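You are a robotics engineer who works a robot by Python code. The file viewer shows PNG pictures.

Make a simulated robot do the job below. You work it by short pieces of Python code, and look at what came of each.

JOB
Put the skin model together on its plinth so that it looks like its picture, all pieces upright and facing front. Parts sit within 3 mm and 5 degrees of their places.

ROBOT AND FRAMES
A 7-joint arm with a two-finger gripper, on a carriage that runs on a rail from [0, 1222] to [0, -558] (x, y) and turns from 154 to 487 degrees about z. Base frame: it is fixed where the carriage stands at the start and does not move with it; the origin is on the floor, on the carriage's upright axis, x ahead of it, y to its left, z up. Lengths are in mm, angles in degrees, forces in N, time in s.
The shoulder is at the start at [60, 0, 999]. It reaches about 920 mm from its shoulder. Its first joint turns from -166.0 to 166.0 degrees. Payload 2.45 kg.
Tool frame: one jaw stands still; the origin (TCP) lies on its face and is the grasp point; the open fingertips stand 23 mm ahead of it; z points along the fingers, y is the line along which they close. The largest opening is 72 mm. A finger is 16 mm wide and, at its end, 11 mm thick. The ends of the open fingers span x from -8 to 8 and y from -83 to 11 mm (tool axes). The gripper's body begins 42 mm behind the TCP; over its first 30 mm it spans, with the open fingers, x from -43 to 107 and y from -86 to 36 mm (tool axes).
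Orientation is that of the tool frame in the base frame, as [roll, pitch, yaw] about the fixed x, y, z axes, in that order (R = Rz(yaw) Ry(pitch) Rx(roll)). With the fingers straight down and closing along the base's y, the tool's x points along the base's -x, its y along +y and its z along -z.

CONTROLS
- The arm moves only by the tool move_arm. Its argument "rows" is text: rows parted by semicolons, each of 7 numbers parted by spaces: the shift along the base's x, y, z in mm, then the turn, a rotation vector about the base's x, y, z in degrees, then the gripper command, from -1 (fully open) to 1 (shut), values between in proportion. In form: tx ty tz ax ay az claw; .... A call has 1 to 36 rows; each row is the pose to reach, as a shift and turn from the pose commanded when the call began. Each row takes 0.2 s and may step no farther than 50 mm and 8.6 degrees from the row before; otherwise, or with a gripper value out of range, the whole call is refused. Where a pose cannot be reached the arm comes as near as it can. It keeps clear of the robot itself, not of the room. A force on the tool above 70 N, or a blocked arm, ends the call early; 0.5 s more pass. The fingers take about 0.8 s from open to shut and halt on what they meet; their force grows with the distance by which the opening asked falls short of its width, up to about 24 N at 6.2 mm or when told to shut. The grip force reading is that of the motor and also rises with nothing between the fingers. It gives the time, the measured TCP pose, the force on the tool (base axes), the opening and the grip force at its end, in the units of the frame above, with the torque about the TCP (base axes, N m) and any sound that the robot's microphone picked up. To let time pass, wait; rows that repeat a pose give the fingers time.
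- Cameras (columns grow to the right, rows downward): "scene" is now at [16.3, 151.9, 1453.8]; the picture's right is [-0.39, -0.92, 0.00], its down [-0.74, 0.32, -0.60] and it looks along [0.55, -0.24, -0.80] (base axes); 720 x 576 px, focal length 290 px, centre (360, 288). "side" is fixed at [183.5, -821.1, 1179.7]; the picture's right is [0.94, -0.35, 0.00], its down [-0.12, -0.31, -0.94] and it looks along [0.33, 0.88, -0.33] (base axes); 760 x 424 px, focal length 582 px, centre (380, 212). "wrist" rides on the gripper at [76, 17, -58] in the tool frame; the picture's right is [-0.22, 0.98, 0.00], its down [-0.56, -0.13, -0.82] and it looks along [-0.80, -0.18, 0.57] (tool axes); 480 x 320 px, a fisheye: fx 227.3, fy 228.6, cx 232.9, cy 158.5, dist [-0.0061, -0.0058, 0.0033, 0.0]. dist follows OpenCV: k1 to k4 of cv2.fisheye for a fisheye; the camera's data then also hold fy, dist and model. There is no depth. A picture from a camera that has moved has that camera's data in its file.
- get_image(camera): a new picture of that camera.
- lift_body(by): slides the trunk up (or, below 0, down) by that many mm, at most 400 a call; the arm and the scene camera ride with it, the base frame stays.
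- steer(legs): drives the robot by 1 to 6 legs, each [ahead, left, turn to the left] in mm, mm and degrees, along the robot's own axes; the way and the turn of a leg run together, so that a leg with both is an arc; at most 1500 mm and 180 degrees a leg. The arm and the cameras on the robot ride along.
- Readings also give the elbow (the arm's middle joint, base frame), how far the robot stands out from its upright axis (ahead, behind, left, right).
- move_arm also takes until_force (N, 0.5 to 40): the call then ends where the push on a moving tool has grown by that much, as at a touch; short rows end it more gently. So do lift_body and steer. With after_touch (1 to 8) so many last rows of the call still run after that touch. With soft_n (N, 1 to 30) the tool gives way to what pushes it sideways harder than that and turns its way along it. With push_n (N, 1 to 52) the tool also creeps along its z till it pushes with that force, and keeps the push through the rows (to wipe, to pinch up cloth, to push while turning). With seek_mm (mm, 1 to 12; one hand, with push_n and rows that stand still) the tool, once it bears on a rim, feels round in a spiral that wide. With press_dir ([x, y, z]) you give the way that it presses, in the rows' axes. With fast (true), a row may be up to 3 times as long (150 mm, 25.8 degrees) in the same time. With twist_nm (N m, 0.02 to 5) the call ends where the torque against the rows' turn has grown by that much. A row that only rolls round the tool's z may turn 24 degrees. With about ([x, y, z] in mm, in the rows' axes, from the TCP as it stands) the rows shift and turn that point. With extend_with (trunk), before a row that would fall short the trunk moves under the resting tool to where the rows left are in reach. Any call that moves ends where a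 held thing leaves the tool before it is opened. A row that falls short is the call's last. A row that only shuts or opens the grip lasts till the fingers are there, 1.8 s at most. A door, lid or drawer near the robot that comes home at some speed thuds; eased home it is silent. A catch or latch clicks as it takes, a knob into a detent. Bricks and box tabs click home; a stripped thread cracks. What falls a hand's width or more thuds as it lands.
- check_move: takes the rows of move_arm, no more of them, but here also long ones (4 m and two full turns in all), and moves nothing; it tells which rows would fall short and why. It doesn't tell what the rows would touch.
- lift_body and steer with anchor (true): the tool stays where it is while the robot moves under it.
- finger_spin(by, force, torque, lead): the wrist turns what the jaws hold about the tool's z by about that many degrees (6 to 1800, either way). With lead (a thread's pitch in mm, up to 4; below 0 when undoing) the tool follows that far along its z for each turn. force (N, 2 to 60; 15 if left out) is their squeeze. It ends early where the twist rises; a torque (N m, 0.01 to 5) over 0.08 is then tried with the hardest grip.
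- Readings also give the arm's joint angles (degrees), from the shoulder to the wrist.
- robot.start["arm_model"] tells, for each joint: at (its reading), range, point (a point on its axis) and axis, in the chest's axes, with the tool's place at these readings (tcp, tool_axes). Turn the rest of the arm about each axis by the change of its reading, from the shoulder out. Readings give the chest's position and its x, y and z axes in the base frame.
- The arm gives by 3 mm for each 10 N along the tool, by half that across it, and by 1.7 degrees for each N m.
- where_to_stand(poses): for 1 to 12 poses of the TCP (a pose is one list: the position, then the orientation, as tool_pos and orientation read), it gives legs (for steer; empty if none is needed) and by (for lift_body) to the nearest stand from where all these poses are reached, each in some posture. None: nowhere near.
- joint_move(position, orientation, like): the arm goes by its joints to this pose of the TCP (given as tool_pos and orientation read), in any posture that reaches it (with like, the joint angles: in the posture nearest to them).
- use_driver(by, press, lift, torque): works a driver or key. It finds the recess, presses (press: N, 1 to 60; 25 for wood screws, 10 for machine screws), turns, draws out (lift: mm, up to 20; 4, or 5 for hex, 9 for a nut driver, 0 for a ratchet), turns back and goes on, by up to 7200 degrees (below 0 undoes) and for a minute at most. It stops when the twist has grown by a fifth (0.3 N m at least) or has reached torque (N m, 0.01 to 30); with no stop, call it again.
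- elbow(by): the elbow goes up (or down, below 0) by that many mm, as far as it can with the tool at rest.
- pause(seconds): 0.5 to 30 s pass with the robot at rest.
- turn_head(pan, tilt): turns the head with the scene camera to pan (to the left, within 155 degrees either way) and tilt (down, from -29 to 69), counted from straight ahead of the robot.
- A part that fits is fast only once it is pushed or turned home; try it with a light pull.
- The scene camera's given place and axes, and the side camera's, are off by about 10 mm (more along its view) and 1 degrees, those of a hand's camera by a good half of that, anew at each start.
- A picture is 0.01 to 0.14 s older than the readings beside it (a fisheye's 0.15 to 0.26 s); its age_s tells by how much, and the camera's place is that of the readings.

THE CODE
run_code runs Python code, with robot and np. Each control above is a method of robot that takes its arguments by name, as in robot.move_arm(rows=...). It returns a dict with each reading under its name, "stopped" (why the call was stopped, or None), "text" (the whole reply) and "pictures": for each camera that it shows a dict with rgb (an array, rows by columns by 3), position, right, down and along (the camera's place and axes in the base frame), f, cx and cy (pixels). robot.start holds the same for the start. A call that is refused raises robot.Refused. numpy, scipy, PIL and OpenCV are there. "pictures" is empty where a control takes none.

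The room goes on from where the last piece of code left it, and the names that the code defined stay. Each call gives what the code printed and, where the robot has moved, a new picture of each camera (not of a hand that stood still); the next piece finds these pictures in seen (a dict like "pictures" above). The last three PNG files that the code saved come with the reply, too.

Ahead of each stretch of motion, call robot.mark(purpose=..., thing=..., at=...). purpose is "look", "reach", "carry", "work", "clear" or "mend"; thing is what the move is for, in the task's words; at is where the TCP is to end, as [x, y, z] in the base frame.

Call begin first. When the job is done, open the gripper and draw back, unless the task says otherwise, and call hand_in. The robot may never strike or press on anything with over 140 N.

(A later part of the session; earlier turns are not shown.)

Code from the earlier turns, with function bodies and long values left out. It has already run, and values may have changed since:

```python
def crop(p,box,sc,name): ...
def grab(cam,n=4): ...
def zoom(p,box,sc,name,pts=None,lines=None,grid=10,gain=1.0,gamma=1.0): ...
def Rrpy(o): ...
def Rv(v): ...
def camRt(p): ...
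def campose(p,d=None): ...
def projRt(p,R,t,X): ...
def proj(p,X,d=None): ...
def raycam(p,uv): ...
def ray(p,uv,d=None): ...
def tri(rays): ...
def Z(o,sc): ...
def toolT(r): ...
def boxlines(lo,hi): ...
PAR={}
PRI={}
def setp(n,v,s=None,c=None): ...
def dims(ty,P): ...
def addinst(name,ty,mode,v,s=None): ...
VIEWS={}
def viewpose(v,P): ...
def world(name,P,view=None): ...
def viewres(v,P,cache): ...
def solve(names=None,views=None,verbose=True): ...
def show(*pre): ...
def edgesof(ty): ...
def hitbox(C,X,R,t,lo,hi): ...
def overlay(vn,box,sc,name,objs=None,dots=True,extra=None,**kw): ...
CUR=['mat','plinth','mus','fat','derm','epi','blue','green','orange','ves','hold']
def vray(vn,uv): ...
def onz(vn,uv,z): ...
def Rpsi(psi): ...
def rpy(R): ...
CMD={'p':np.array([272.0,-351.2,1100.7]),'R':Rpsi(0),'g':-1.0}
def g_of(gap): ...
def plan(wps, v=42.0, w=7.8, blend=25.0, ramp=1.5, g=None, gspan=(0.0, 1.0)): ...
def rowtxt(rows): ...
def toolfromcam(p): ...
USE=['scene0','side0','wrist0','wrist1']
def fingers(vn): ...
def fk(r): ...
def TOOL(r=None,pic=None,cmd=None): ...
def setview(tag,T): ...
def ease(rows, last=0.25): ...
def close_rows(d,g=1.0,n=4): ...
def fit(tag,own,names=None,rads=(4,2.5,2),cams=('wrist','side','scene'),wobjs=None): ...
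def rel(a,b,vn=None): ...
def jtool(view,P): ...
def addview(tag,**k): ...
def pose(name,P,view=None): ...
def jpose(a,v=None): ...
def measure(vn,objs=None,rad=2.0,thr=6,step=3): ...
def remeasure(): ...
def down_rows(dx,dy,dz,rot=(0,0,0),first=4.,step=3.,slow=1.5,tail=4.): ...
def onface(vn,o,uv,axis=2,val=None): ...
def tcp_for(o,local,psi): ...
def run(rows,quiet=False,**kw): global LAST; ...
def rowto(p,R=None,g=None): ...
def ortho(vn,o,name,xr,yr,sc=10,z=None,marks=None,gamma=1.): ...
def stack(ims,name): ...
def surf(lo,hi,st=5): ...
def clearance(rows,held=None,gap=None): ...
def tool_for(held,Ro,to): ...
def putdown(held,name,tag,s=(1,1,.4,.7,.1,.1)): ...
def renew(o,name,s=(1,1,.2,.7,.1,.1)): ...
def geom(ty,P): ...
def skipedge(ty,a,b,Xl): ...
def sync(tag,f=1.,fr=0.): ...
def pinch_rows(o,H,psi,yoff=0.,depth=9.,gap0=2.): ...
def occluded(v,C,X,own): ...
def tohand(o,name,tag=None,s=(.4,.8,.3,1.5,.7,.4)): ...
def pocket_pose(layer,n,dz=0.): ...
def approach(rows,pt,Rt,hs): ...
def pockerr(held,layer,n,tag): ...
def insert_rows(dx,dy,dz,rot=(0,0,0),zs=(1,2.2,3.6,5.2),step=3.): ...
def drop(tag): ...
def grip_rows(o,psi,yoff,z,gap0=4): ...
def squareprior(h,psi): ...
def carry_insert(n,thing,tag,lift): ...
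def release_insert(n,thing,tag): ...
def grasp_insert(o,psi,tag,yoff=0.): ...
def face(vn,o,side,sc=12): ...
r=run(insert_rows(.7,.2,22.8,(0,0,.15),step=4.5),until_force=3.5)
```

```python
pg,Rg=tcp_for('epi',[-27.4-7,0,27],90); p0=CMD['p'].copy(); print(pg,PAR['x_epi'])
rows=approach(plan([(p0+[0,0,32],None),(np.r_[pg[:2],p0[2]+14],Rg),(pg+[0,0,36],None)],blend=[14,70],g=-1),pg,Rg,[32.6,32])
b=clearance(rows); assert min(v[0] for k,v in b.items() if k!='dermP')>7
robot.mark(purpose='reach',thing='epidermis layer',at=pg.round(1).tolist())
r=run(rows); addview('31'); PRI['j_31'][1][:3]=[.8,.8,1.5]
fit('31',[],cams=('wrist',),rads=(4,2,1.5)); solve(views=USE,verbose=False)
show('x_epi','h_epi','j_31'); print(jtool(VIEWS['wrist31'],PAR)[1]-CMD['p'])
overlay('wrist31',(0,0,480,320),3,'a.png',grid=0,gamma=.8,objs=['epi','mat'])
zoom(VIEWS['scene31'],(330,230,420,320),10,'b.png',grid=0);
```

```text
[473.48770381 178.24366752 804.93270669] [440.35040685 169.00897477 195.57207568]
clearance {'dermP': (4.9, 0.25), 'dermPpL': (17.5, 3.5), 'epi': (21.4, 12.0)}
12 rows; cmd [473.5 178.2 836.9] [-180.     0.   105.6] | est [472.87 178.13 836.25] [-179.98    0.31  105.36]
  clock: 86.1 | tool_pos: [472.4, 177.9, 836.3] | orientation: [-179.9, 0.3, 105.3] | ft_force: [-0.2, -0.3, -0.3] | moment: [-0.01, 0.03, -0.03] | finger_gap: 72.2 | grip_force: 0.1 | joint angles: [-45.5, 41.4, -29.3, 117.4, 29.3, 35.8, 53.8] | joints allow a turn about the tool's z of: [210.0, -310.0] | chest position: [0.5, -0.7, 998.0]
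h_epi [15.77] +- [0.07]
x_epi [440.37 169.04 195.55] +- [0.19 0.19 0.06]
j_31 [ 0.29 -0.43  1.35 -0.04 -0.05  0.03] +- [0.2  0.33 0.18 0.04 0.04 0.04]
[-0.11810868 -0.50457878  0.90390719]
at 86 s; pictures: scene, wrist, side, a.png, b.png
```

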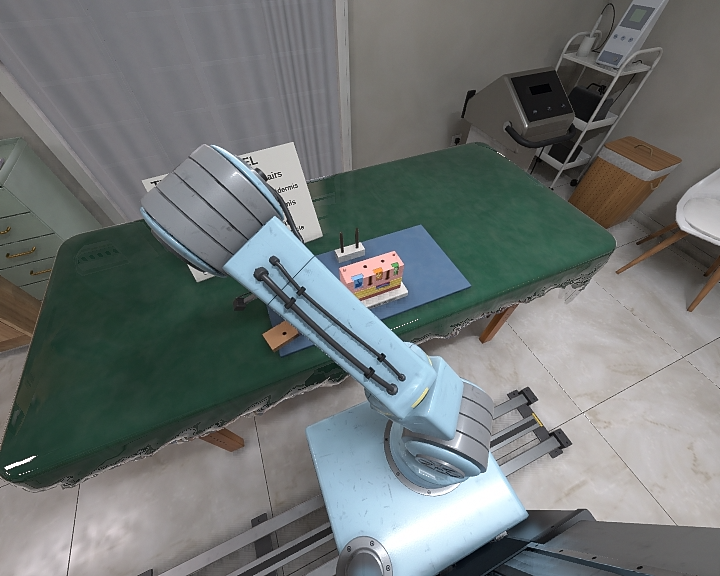

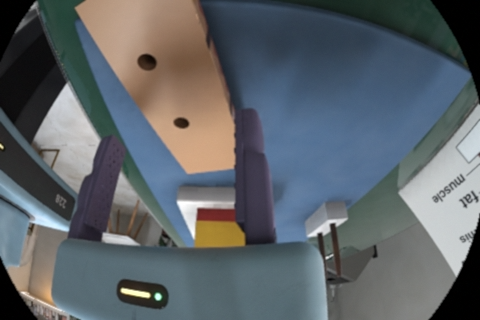

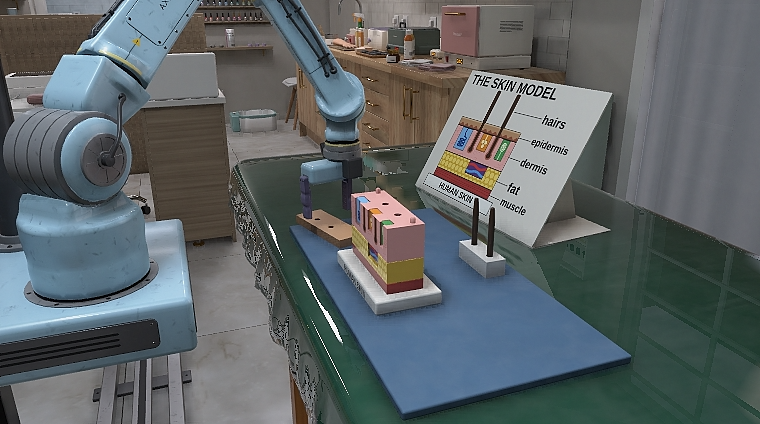

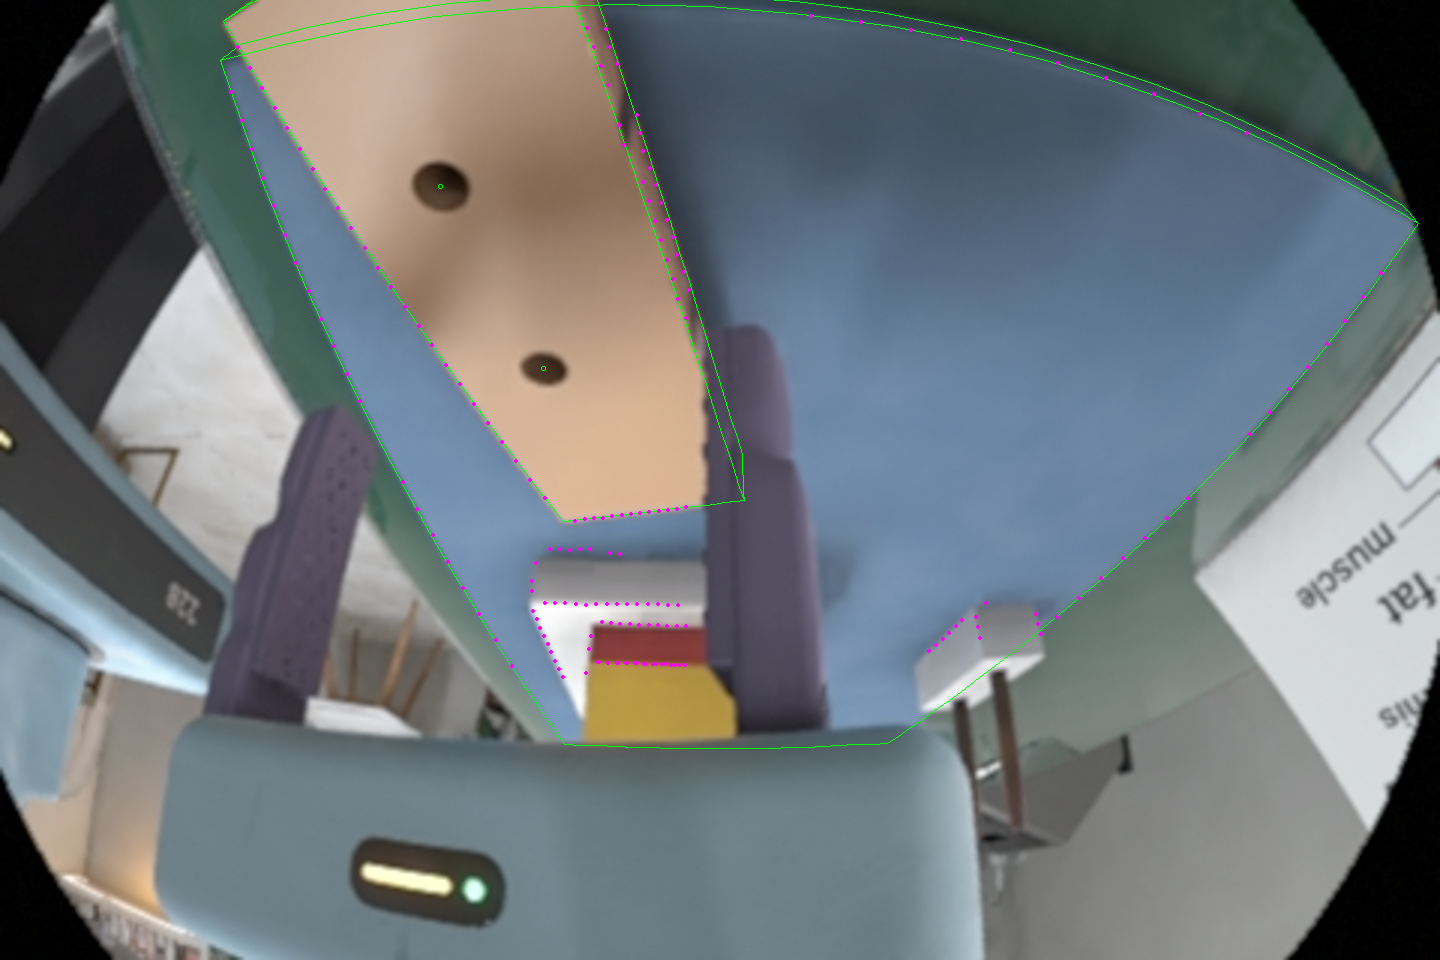

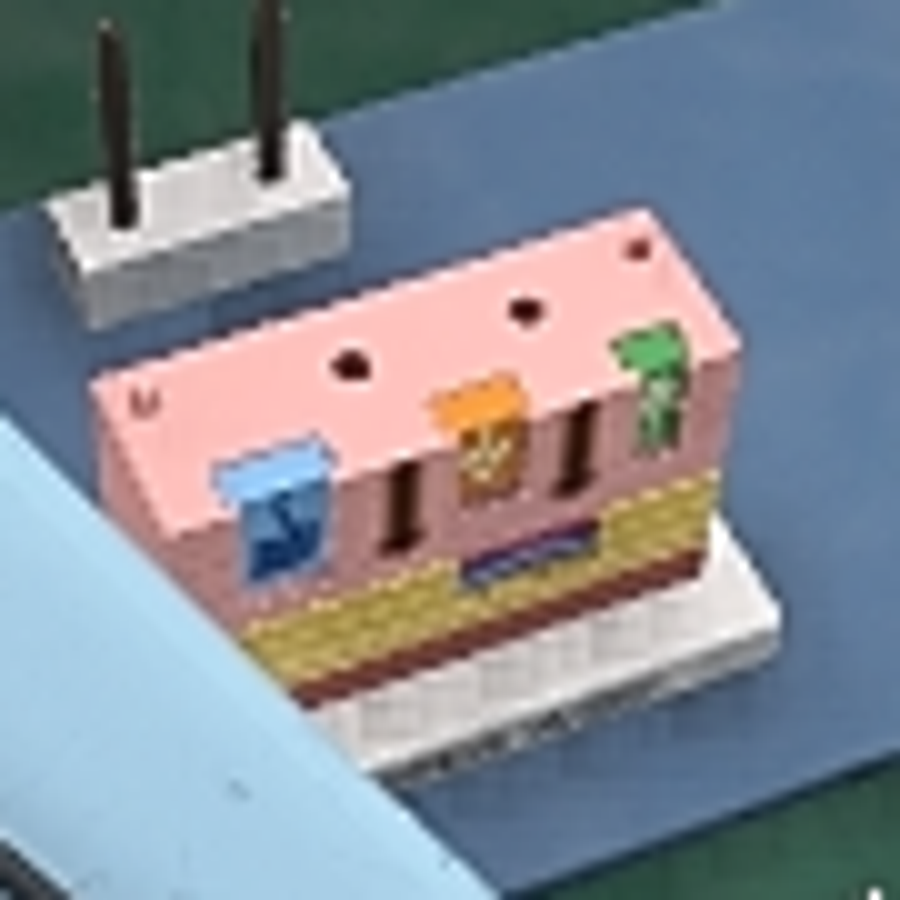

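```python
sync('31',.5,.3)
r=run(grip_rows('epi',90,0,26.8)); addview('32'); PRI['j_32'][1][:3]=[.7,.7,.8]
for c in('wrist','side','scene'): VIEWS[c+'32']['objs']=[o if o!='epi' else 'epiH' for o in CUR]
fit('32',[],cams=('wrist',),wobjs=[k for k in CUR if k!='epi']) if False else None
tohand('epi','epiH',s=(1,1,1,1,.5,.4)); PAR['x_epiH'][1]=-27.3
fit('32',['epiH'],cams=('wrist','side')); show('x_epiH','j_32'); sync('32',.8,.6)
overlay('wrist32',(0,0,480,320),3,'a.png',grid=0,objs=['epiH'])
Rm,tm=jpose('dermP'); pt,Rt=tool_for('epiH',Rv([0,0,PAR['x_dermP'][3]]),tm+[0,0,50]); print(pt,rpy(Rt))
p0=CMD['p'].copy()
rows=approach(plan([(p0+[0,2,25],None),(np.r_[p0[:2]+[0,-5],pt[2]+36],Rv([0,0,45])@CMD['R']),(pt+[0,0,34],Rt),(pt+[0,0,19],Rt)],blend=[10,75,15],v=36),pt,Rt,[15.5,14.3,14])
b=clearance(rows,'epiH'); print(len(rows),robot.check_move(rows=rowtxt(rows))['text'])
```

```text
sync [-0.12 -0.5   0.9 ] [-0.35 -0.12 -0.19]
7 rows; cmd [466.9 176.4 804.7] [180.    0.  105.6] | est [466.55 176.02 803.36] [-179.85   -0.1   105.83]
  clock: 88.7 | tool_pos: [465.3, 175.9, 802.6] | orientation: [-179.8, -0.2, 105.8] | ft_force: [-0.1, -0.8, -1.1] | moment: [0.0, 0.03, -0.05] | finger_gap: 54.3 | grip_force: 23.9 | joint angles: [-42.3, 44.3, -24.8, 118.7, 34.5, 30.1, 51.3] | joints allow a turn about the tool's z of: [210.0, -310.0] | chest position: [0.5, -0.7, 998.0]
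epiH prior [  0.28 -27.17  25.97 -90.28  -0.15  -0.1 ]
j_32 [-0.45 -0.03  0.58  0.   -0.03 -0.01] +- [0.28 0.37 0.21 0.05 0.05 0.05]
x_epiH [  0.08 -27.42  26.43 -90.13   0.62  -0.09] +- [0.11 0.1  0.11 0.1  0.21 0.07]
sync [-0.65 -0.28 -0.32] [0.06 0.14 0.27]
[437.68170181 -62.54512987 924.8195232 ] [179.38402415  -0.09348881 -89.87719375]
clearance {'dermP': (13.9, 27.0), 'dermPpL': (4.3, 27.0), 'dermPpR': (4.4, 27.0)}
27 every row is in reach
at 89 s; pictures: scene, wrist, side, a.png
```

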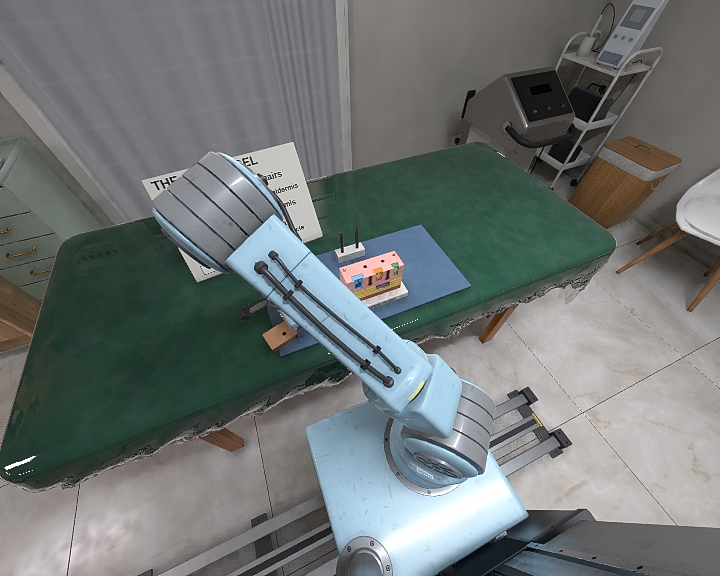

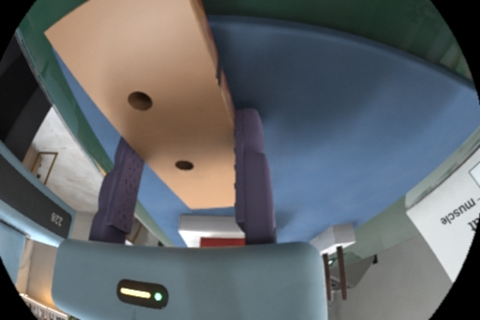

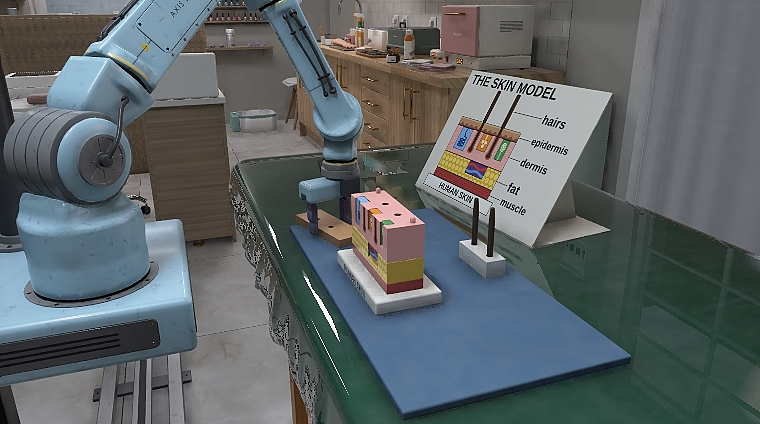

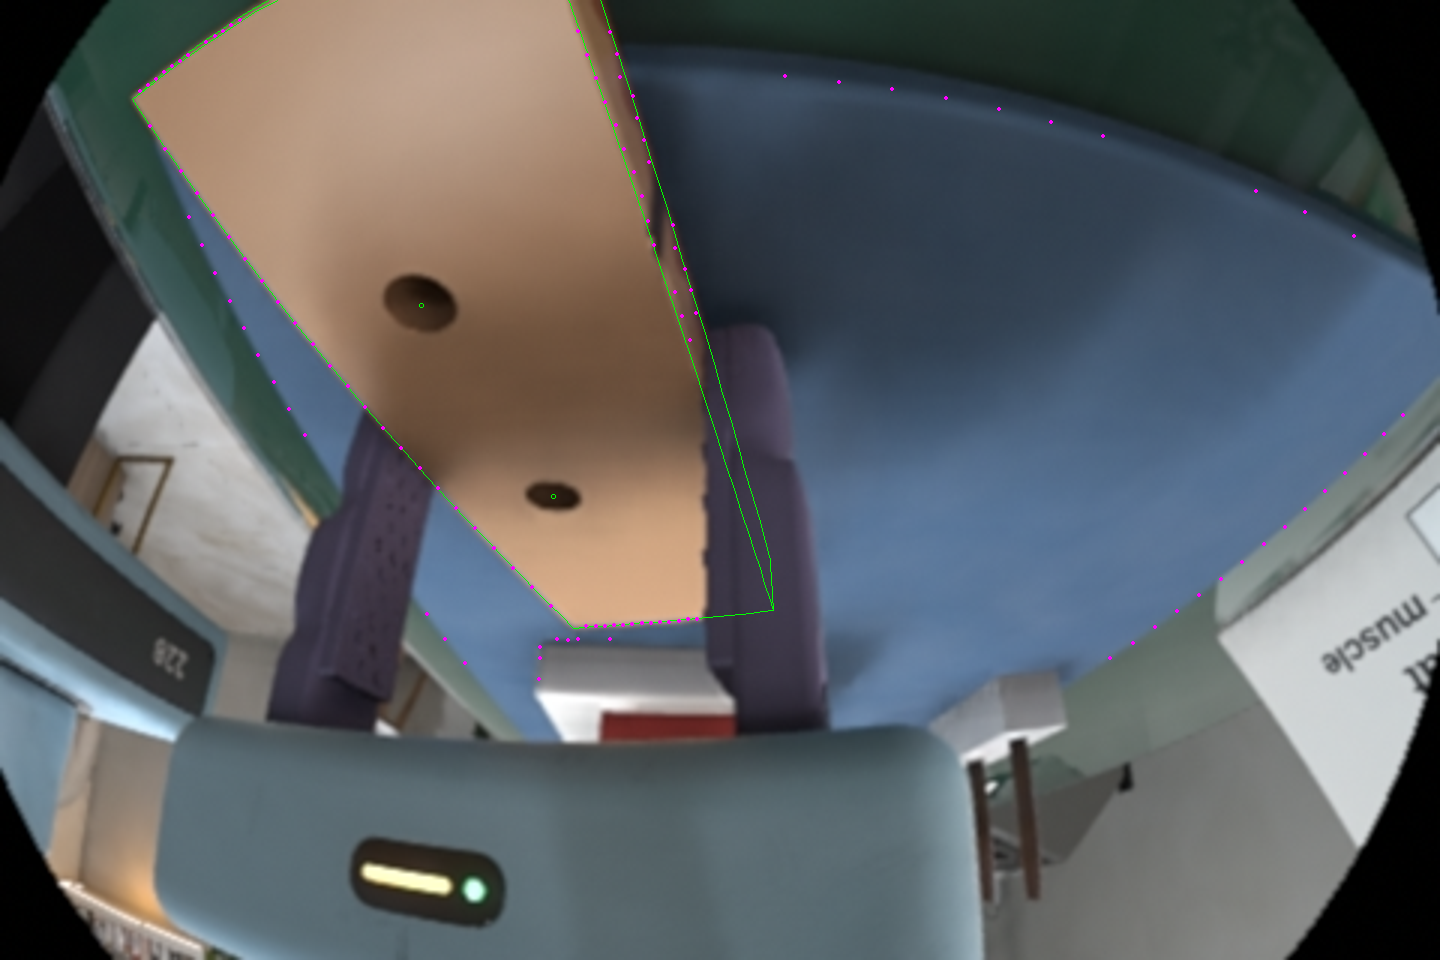

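```python
PRI['x_epiH'][0][4]=0; PRI['x_epiH'][1][4]=.08
fit('32',['epiH'],cams=('wrist','side'),rads=(1.5,)); show('x_epiH')
pt,Rt=tool_for('epiH',Rv([0,0,PAR['x_dermP'][3]]),tm+[0,0,50]); print(pt,rpy(Rt))
rows=approach(plan([(p0+[0,2,25],None),(np.r_[p0[:2]+[0,-5],pt[2]+36],Rv([0,0,45])@CMD['R']),(pt+[0,0,34],Rt),(pt+[0,0,19],Rt)],blend=[10,75,15],v=36),pt,Rt,[15.5,14.3,14])
b=clearance(rows,'epiH')
robot.mark(purpose='carry',thing='epidermis layer',at=pt.round(1).tolist())
r=run(rows); addview('33'); PRI['j_33'][1][:3]=[.8,.8,1.]
fit('33',['epiH'],cams=('wrist','side'),rads=(3,2,1.5)); print(rel('epiH','dermP','wrist33'))
solve(views=USE,verbose=False); show('x_epiH','x_dermP','j_33'); print(rel('epiH','dermP','wrist33')); print(jtool(VIEWS['wrist33'],PAR)[1]-CMD['p'])
overlay('wrist33',(0,0,480,320),3,'a.png',grid=0)
overlay('side33',(320,150,470,290),9,'b.png',grid=0,objs=['epiH','dermP'],gamma=.8)
overlay('scene33',(320,230,420,320),12,'c.png',grid=0,objs=['epiH','dermP'],gamma=.8)
```

```text
x_epiH [  0.05 -27.39  26.26 -90.25   0.05  -0.03] +- [0.11 0.09 0.08 0.09 0.08 0.07]
[437.45234006 -62.66190283 924.38188699] [179.94746105  -0.02917967 -89.76339694]
clearance {'dermP': (13.9, 27.0), 'dermPpL': (4.3, 27.0), 'dermPpR': (4.4, 27.0)}
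27 rows; cmd [437.5 -62.7 938.4] [179.9  -0.  -89.8] | est [436.66 -62.77 938.09] [179.77   0.16 -89.8 ]
  clock: 94.6 | tool_pos: [438.2, -62.0, 938.4] | orientation: [179.8, 0.2, -89.8] | ft_force: [0.3, 0.3, -0.8] | moment: [0.0, 0.05, 0.0] | finger_gap: 54.3 | grip_force: 23.5 | joint angles: [8.2, 19.5, -1.4, 126.8, -9.1, 39.4, -110.8] | joints allow a turn about the tool's z of: [360.0, -110.0] | chest position: [-1.1, -1.4, 998.0]
(array([-0.22708038, -0.69670655, 64.94013206]), array([-0.02957971,  0.16611126, -0.35482494]))
x_dermP [464.86 -62.57 848.08  -0.01   0.06  -0.02] +- [0.11 0.14 0.13 0.05 0.04 0.07]
x_epiH [  0.02 -27.27  26.14 -90.36   0.08   0.05] +- [0.12 0.1  0.14 0.08 0.07 0.05]
j_33 [ 0.49 -0.56  1.11  0.02 -0.03 -0.04] +- [0.16 0.46 0.2  0.05 0.04 0.04]
(array([-0.24190185, -0.52807972, 64.9762775 ]), array([ 0.0658223 ,  0.1516196 , -0.18547968]))
[-0.02775438 -0.63324662  0.91709683]
at 95 s; pictures: scene, wrist, side, a.png, b.png, c.png
```

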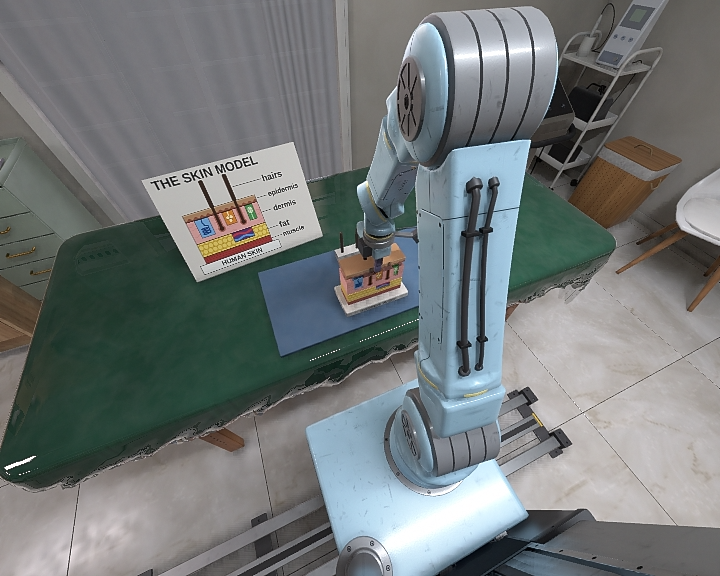

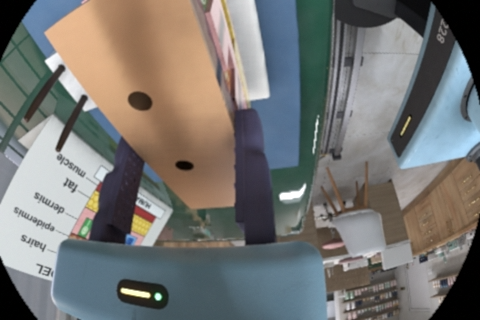

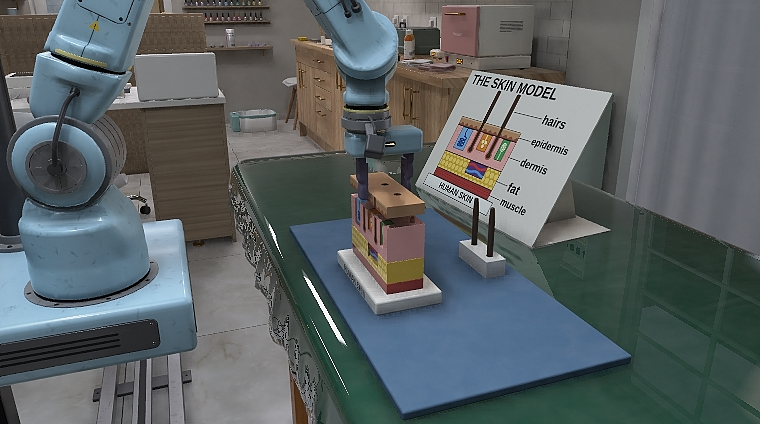

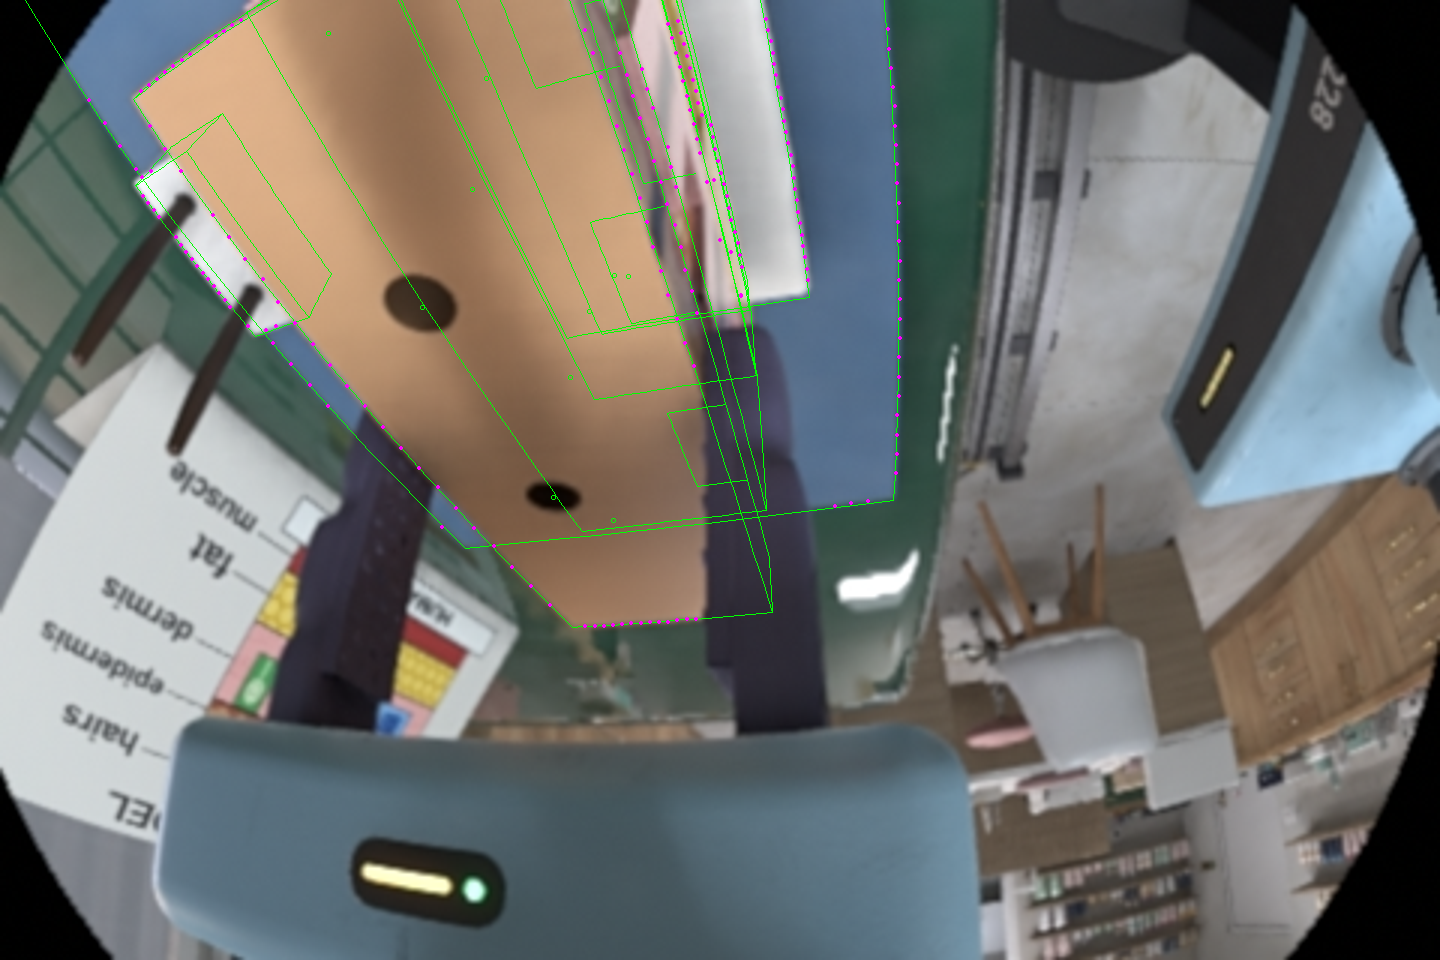

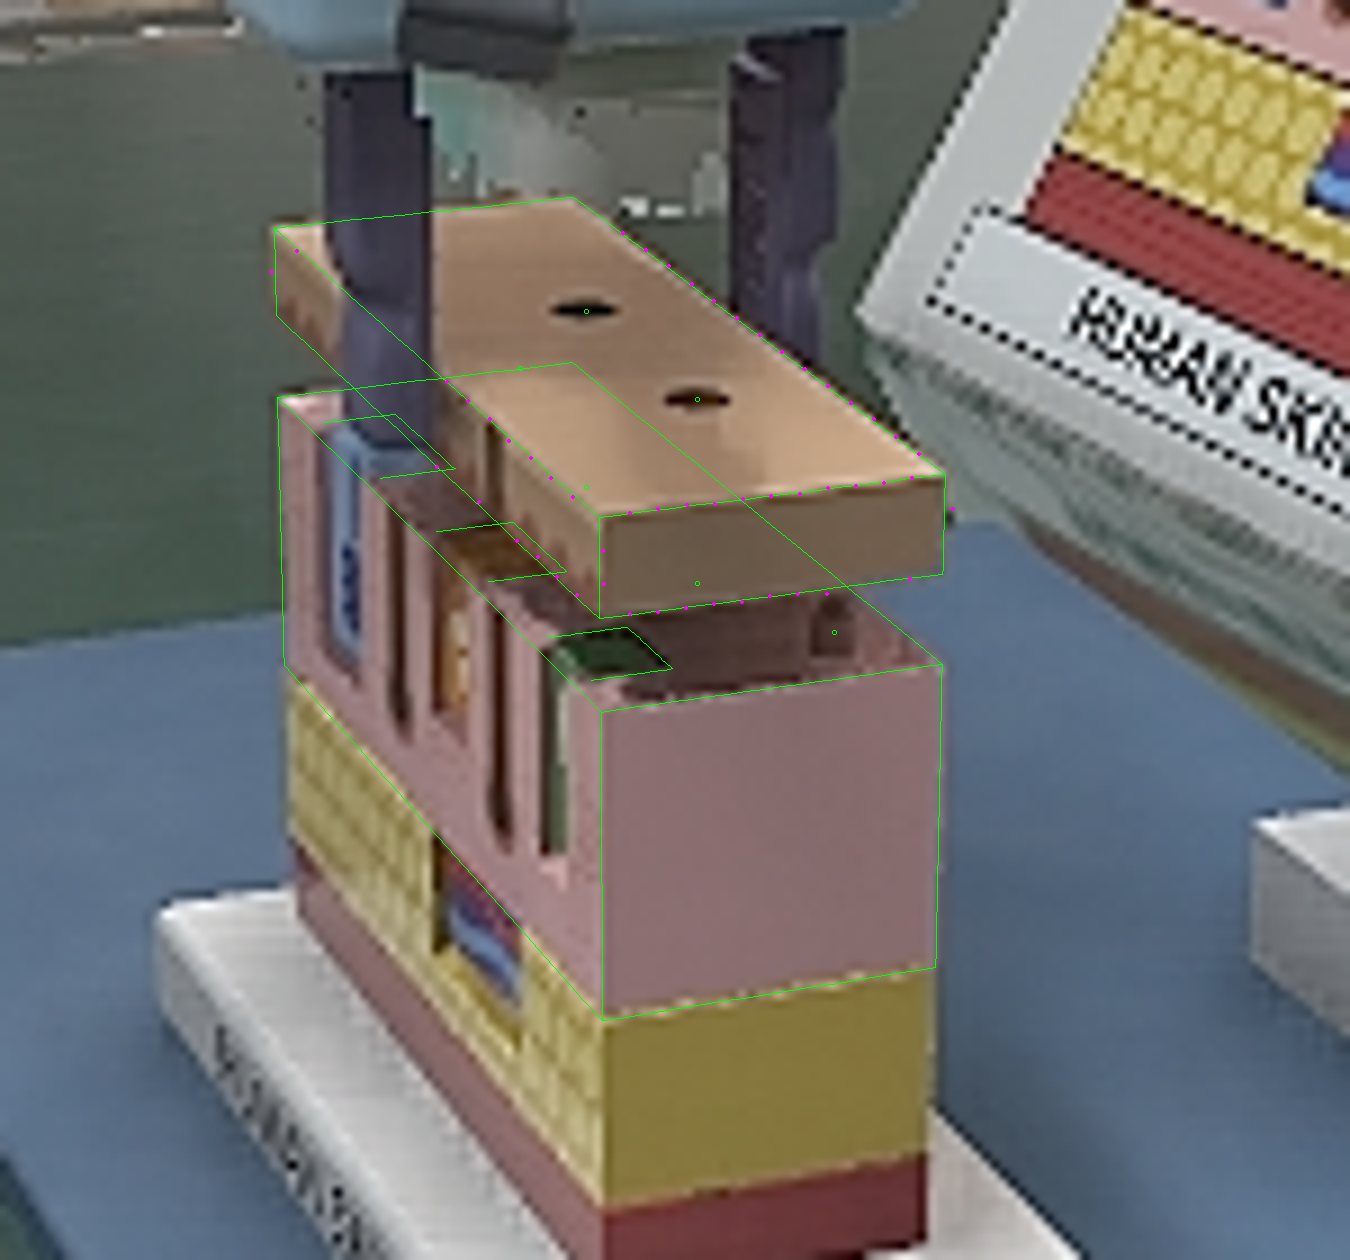

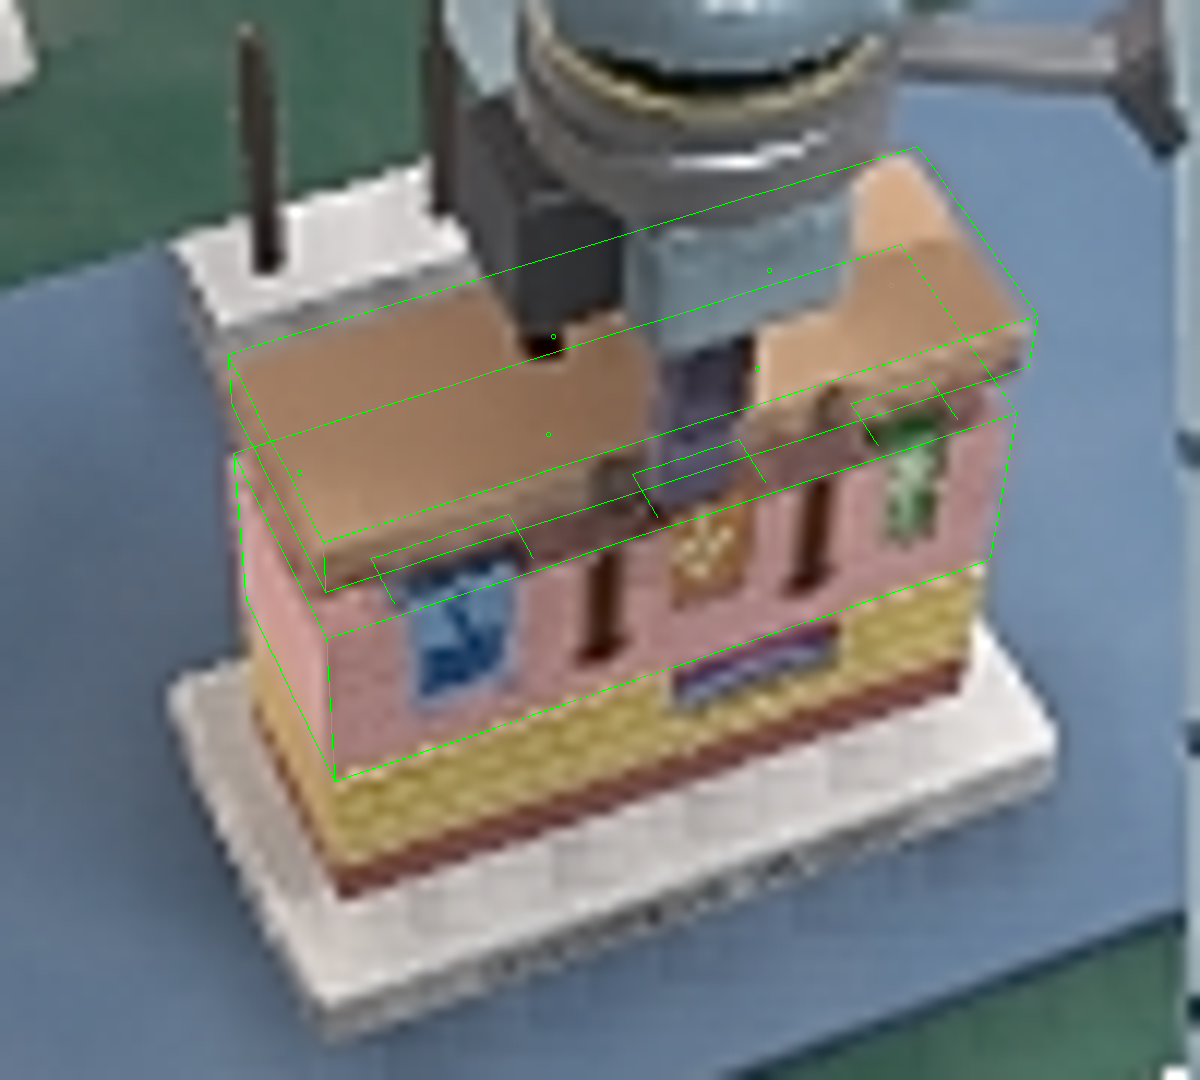

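```python
r=run(down_rows(0.25,0.45,18.5,rot=(0,0,.15)),until_force=6)
addview('34'); PRI['j_34'][1][:3]=[.8,.8,1.]
fit('34',['epiH'],cams=('wrist','side'),rads=(3,2,1.5)); print(rel('epiH','dermP','wrist34')); show('x_epiH','j_34'); print(jtool(VIEWS['wrist34'],PAR)[1]-CMD['p'])
zoom(VIEWS['side34'],(320,150,470,290),9,'b.png',grid=0,gamma=.8)
zoom(VIEWS['wrist16'],(370,0,480,150),8,'a.png',gamma=.7)
zoom(VIEWS['wrist9'],(300,170,420,290),10,'c.png',gamma=.7);
```

```text
8 rows; cmd [437.7 -62.2 923.6] [179.9  -0.  -89.6] | est [436.58 -63.22 923.64] [-179.89   -0.05  -89.9 ]
  clock: 96.7 | tool_pos: [436.4, -61.6, 923.5] | orientation: [-179.9, -0.1, -89.9] | ft_force: [-0.4, 1.3, 0.6] | moment: [0.11, -0.02, 0.02] | finger_gap: 54.3 | grip_force: 23.6 | joint angles: [8.2, 21.1, -1.4, 127.8, -8.3, 35.9, -109.6] | joints allow a turn about the tool's z of: [360.0, -110.0] | chest position: [-1.1, -1.4, 998.0] | stopped in row 8: the force on the tool changed by as much as was asked; the commanded pose now lies on the row's line, as far along as the tool got
(array([ 0.08220018, -0.3126748 , 50.46804665]), array([-0.23482719, -0.16212862, -0.34598154]))
x_epiH [ -0.03 -27.18  26.04 -90.44   0.04   0.15] +- [0.12 0.08 0.08 0.1  0.07 0.07]
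j_34 [ 1.11  0.24  0.88  0.02 -0.04 -0.02] +- [0.09 0.41 0.18 0.05 0.04 0.04]
[-0.01653825 -0.77670049  0.88363549]
at 97 s; pictures: scene, wrist, side, b.png, a.png, c.png
```

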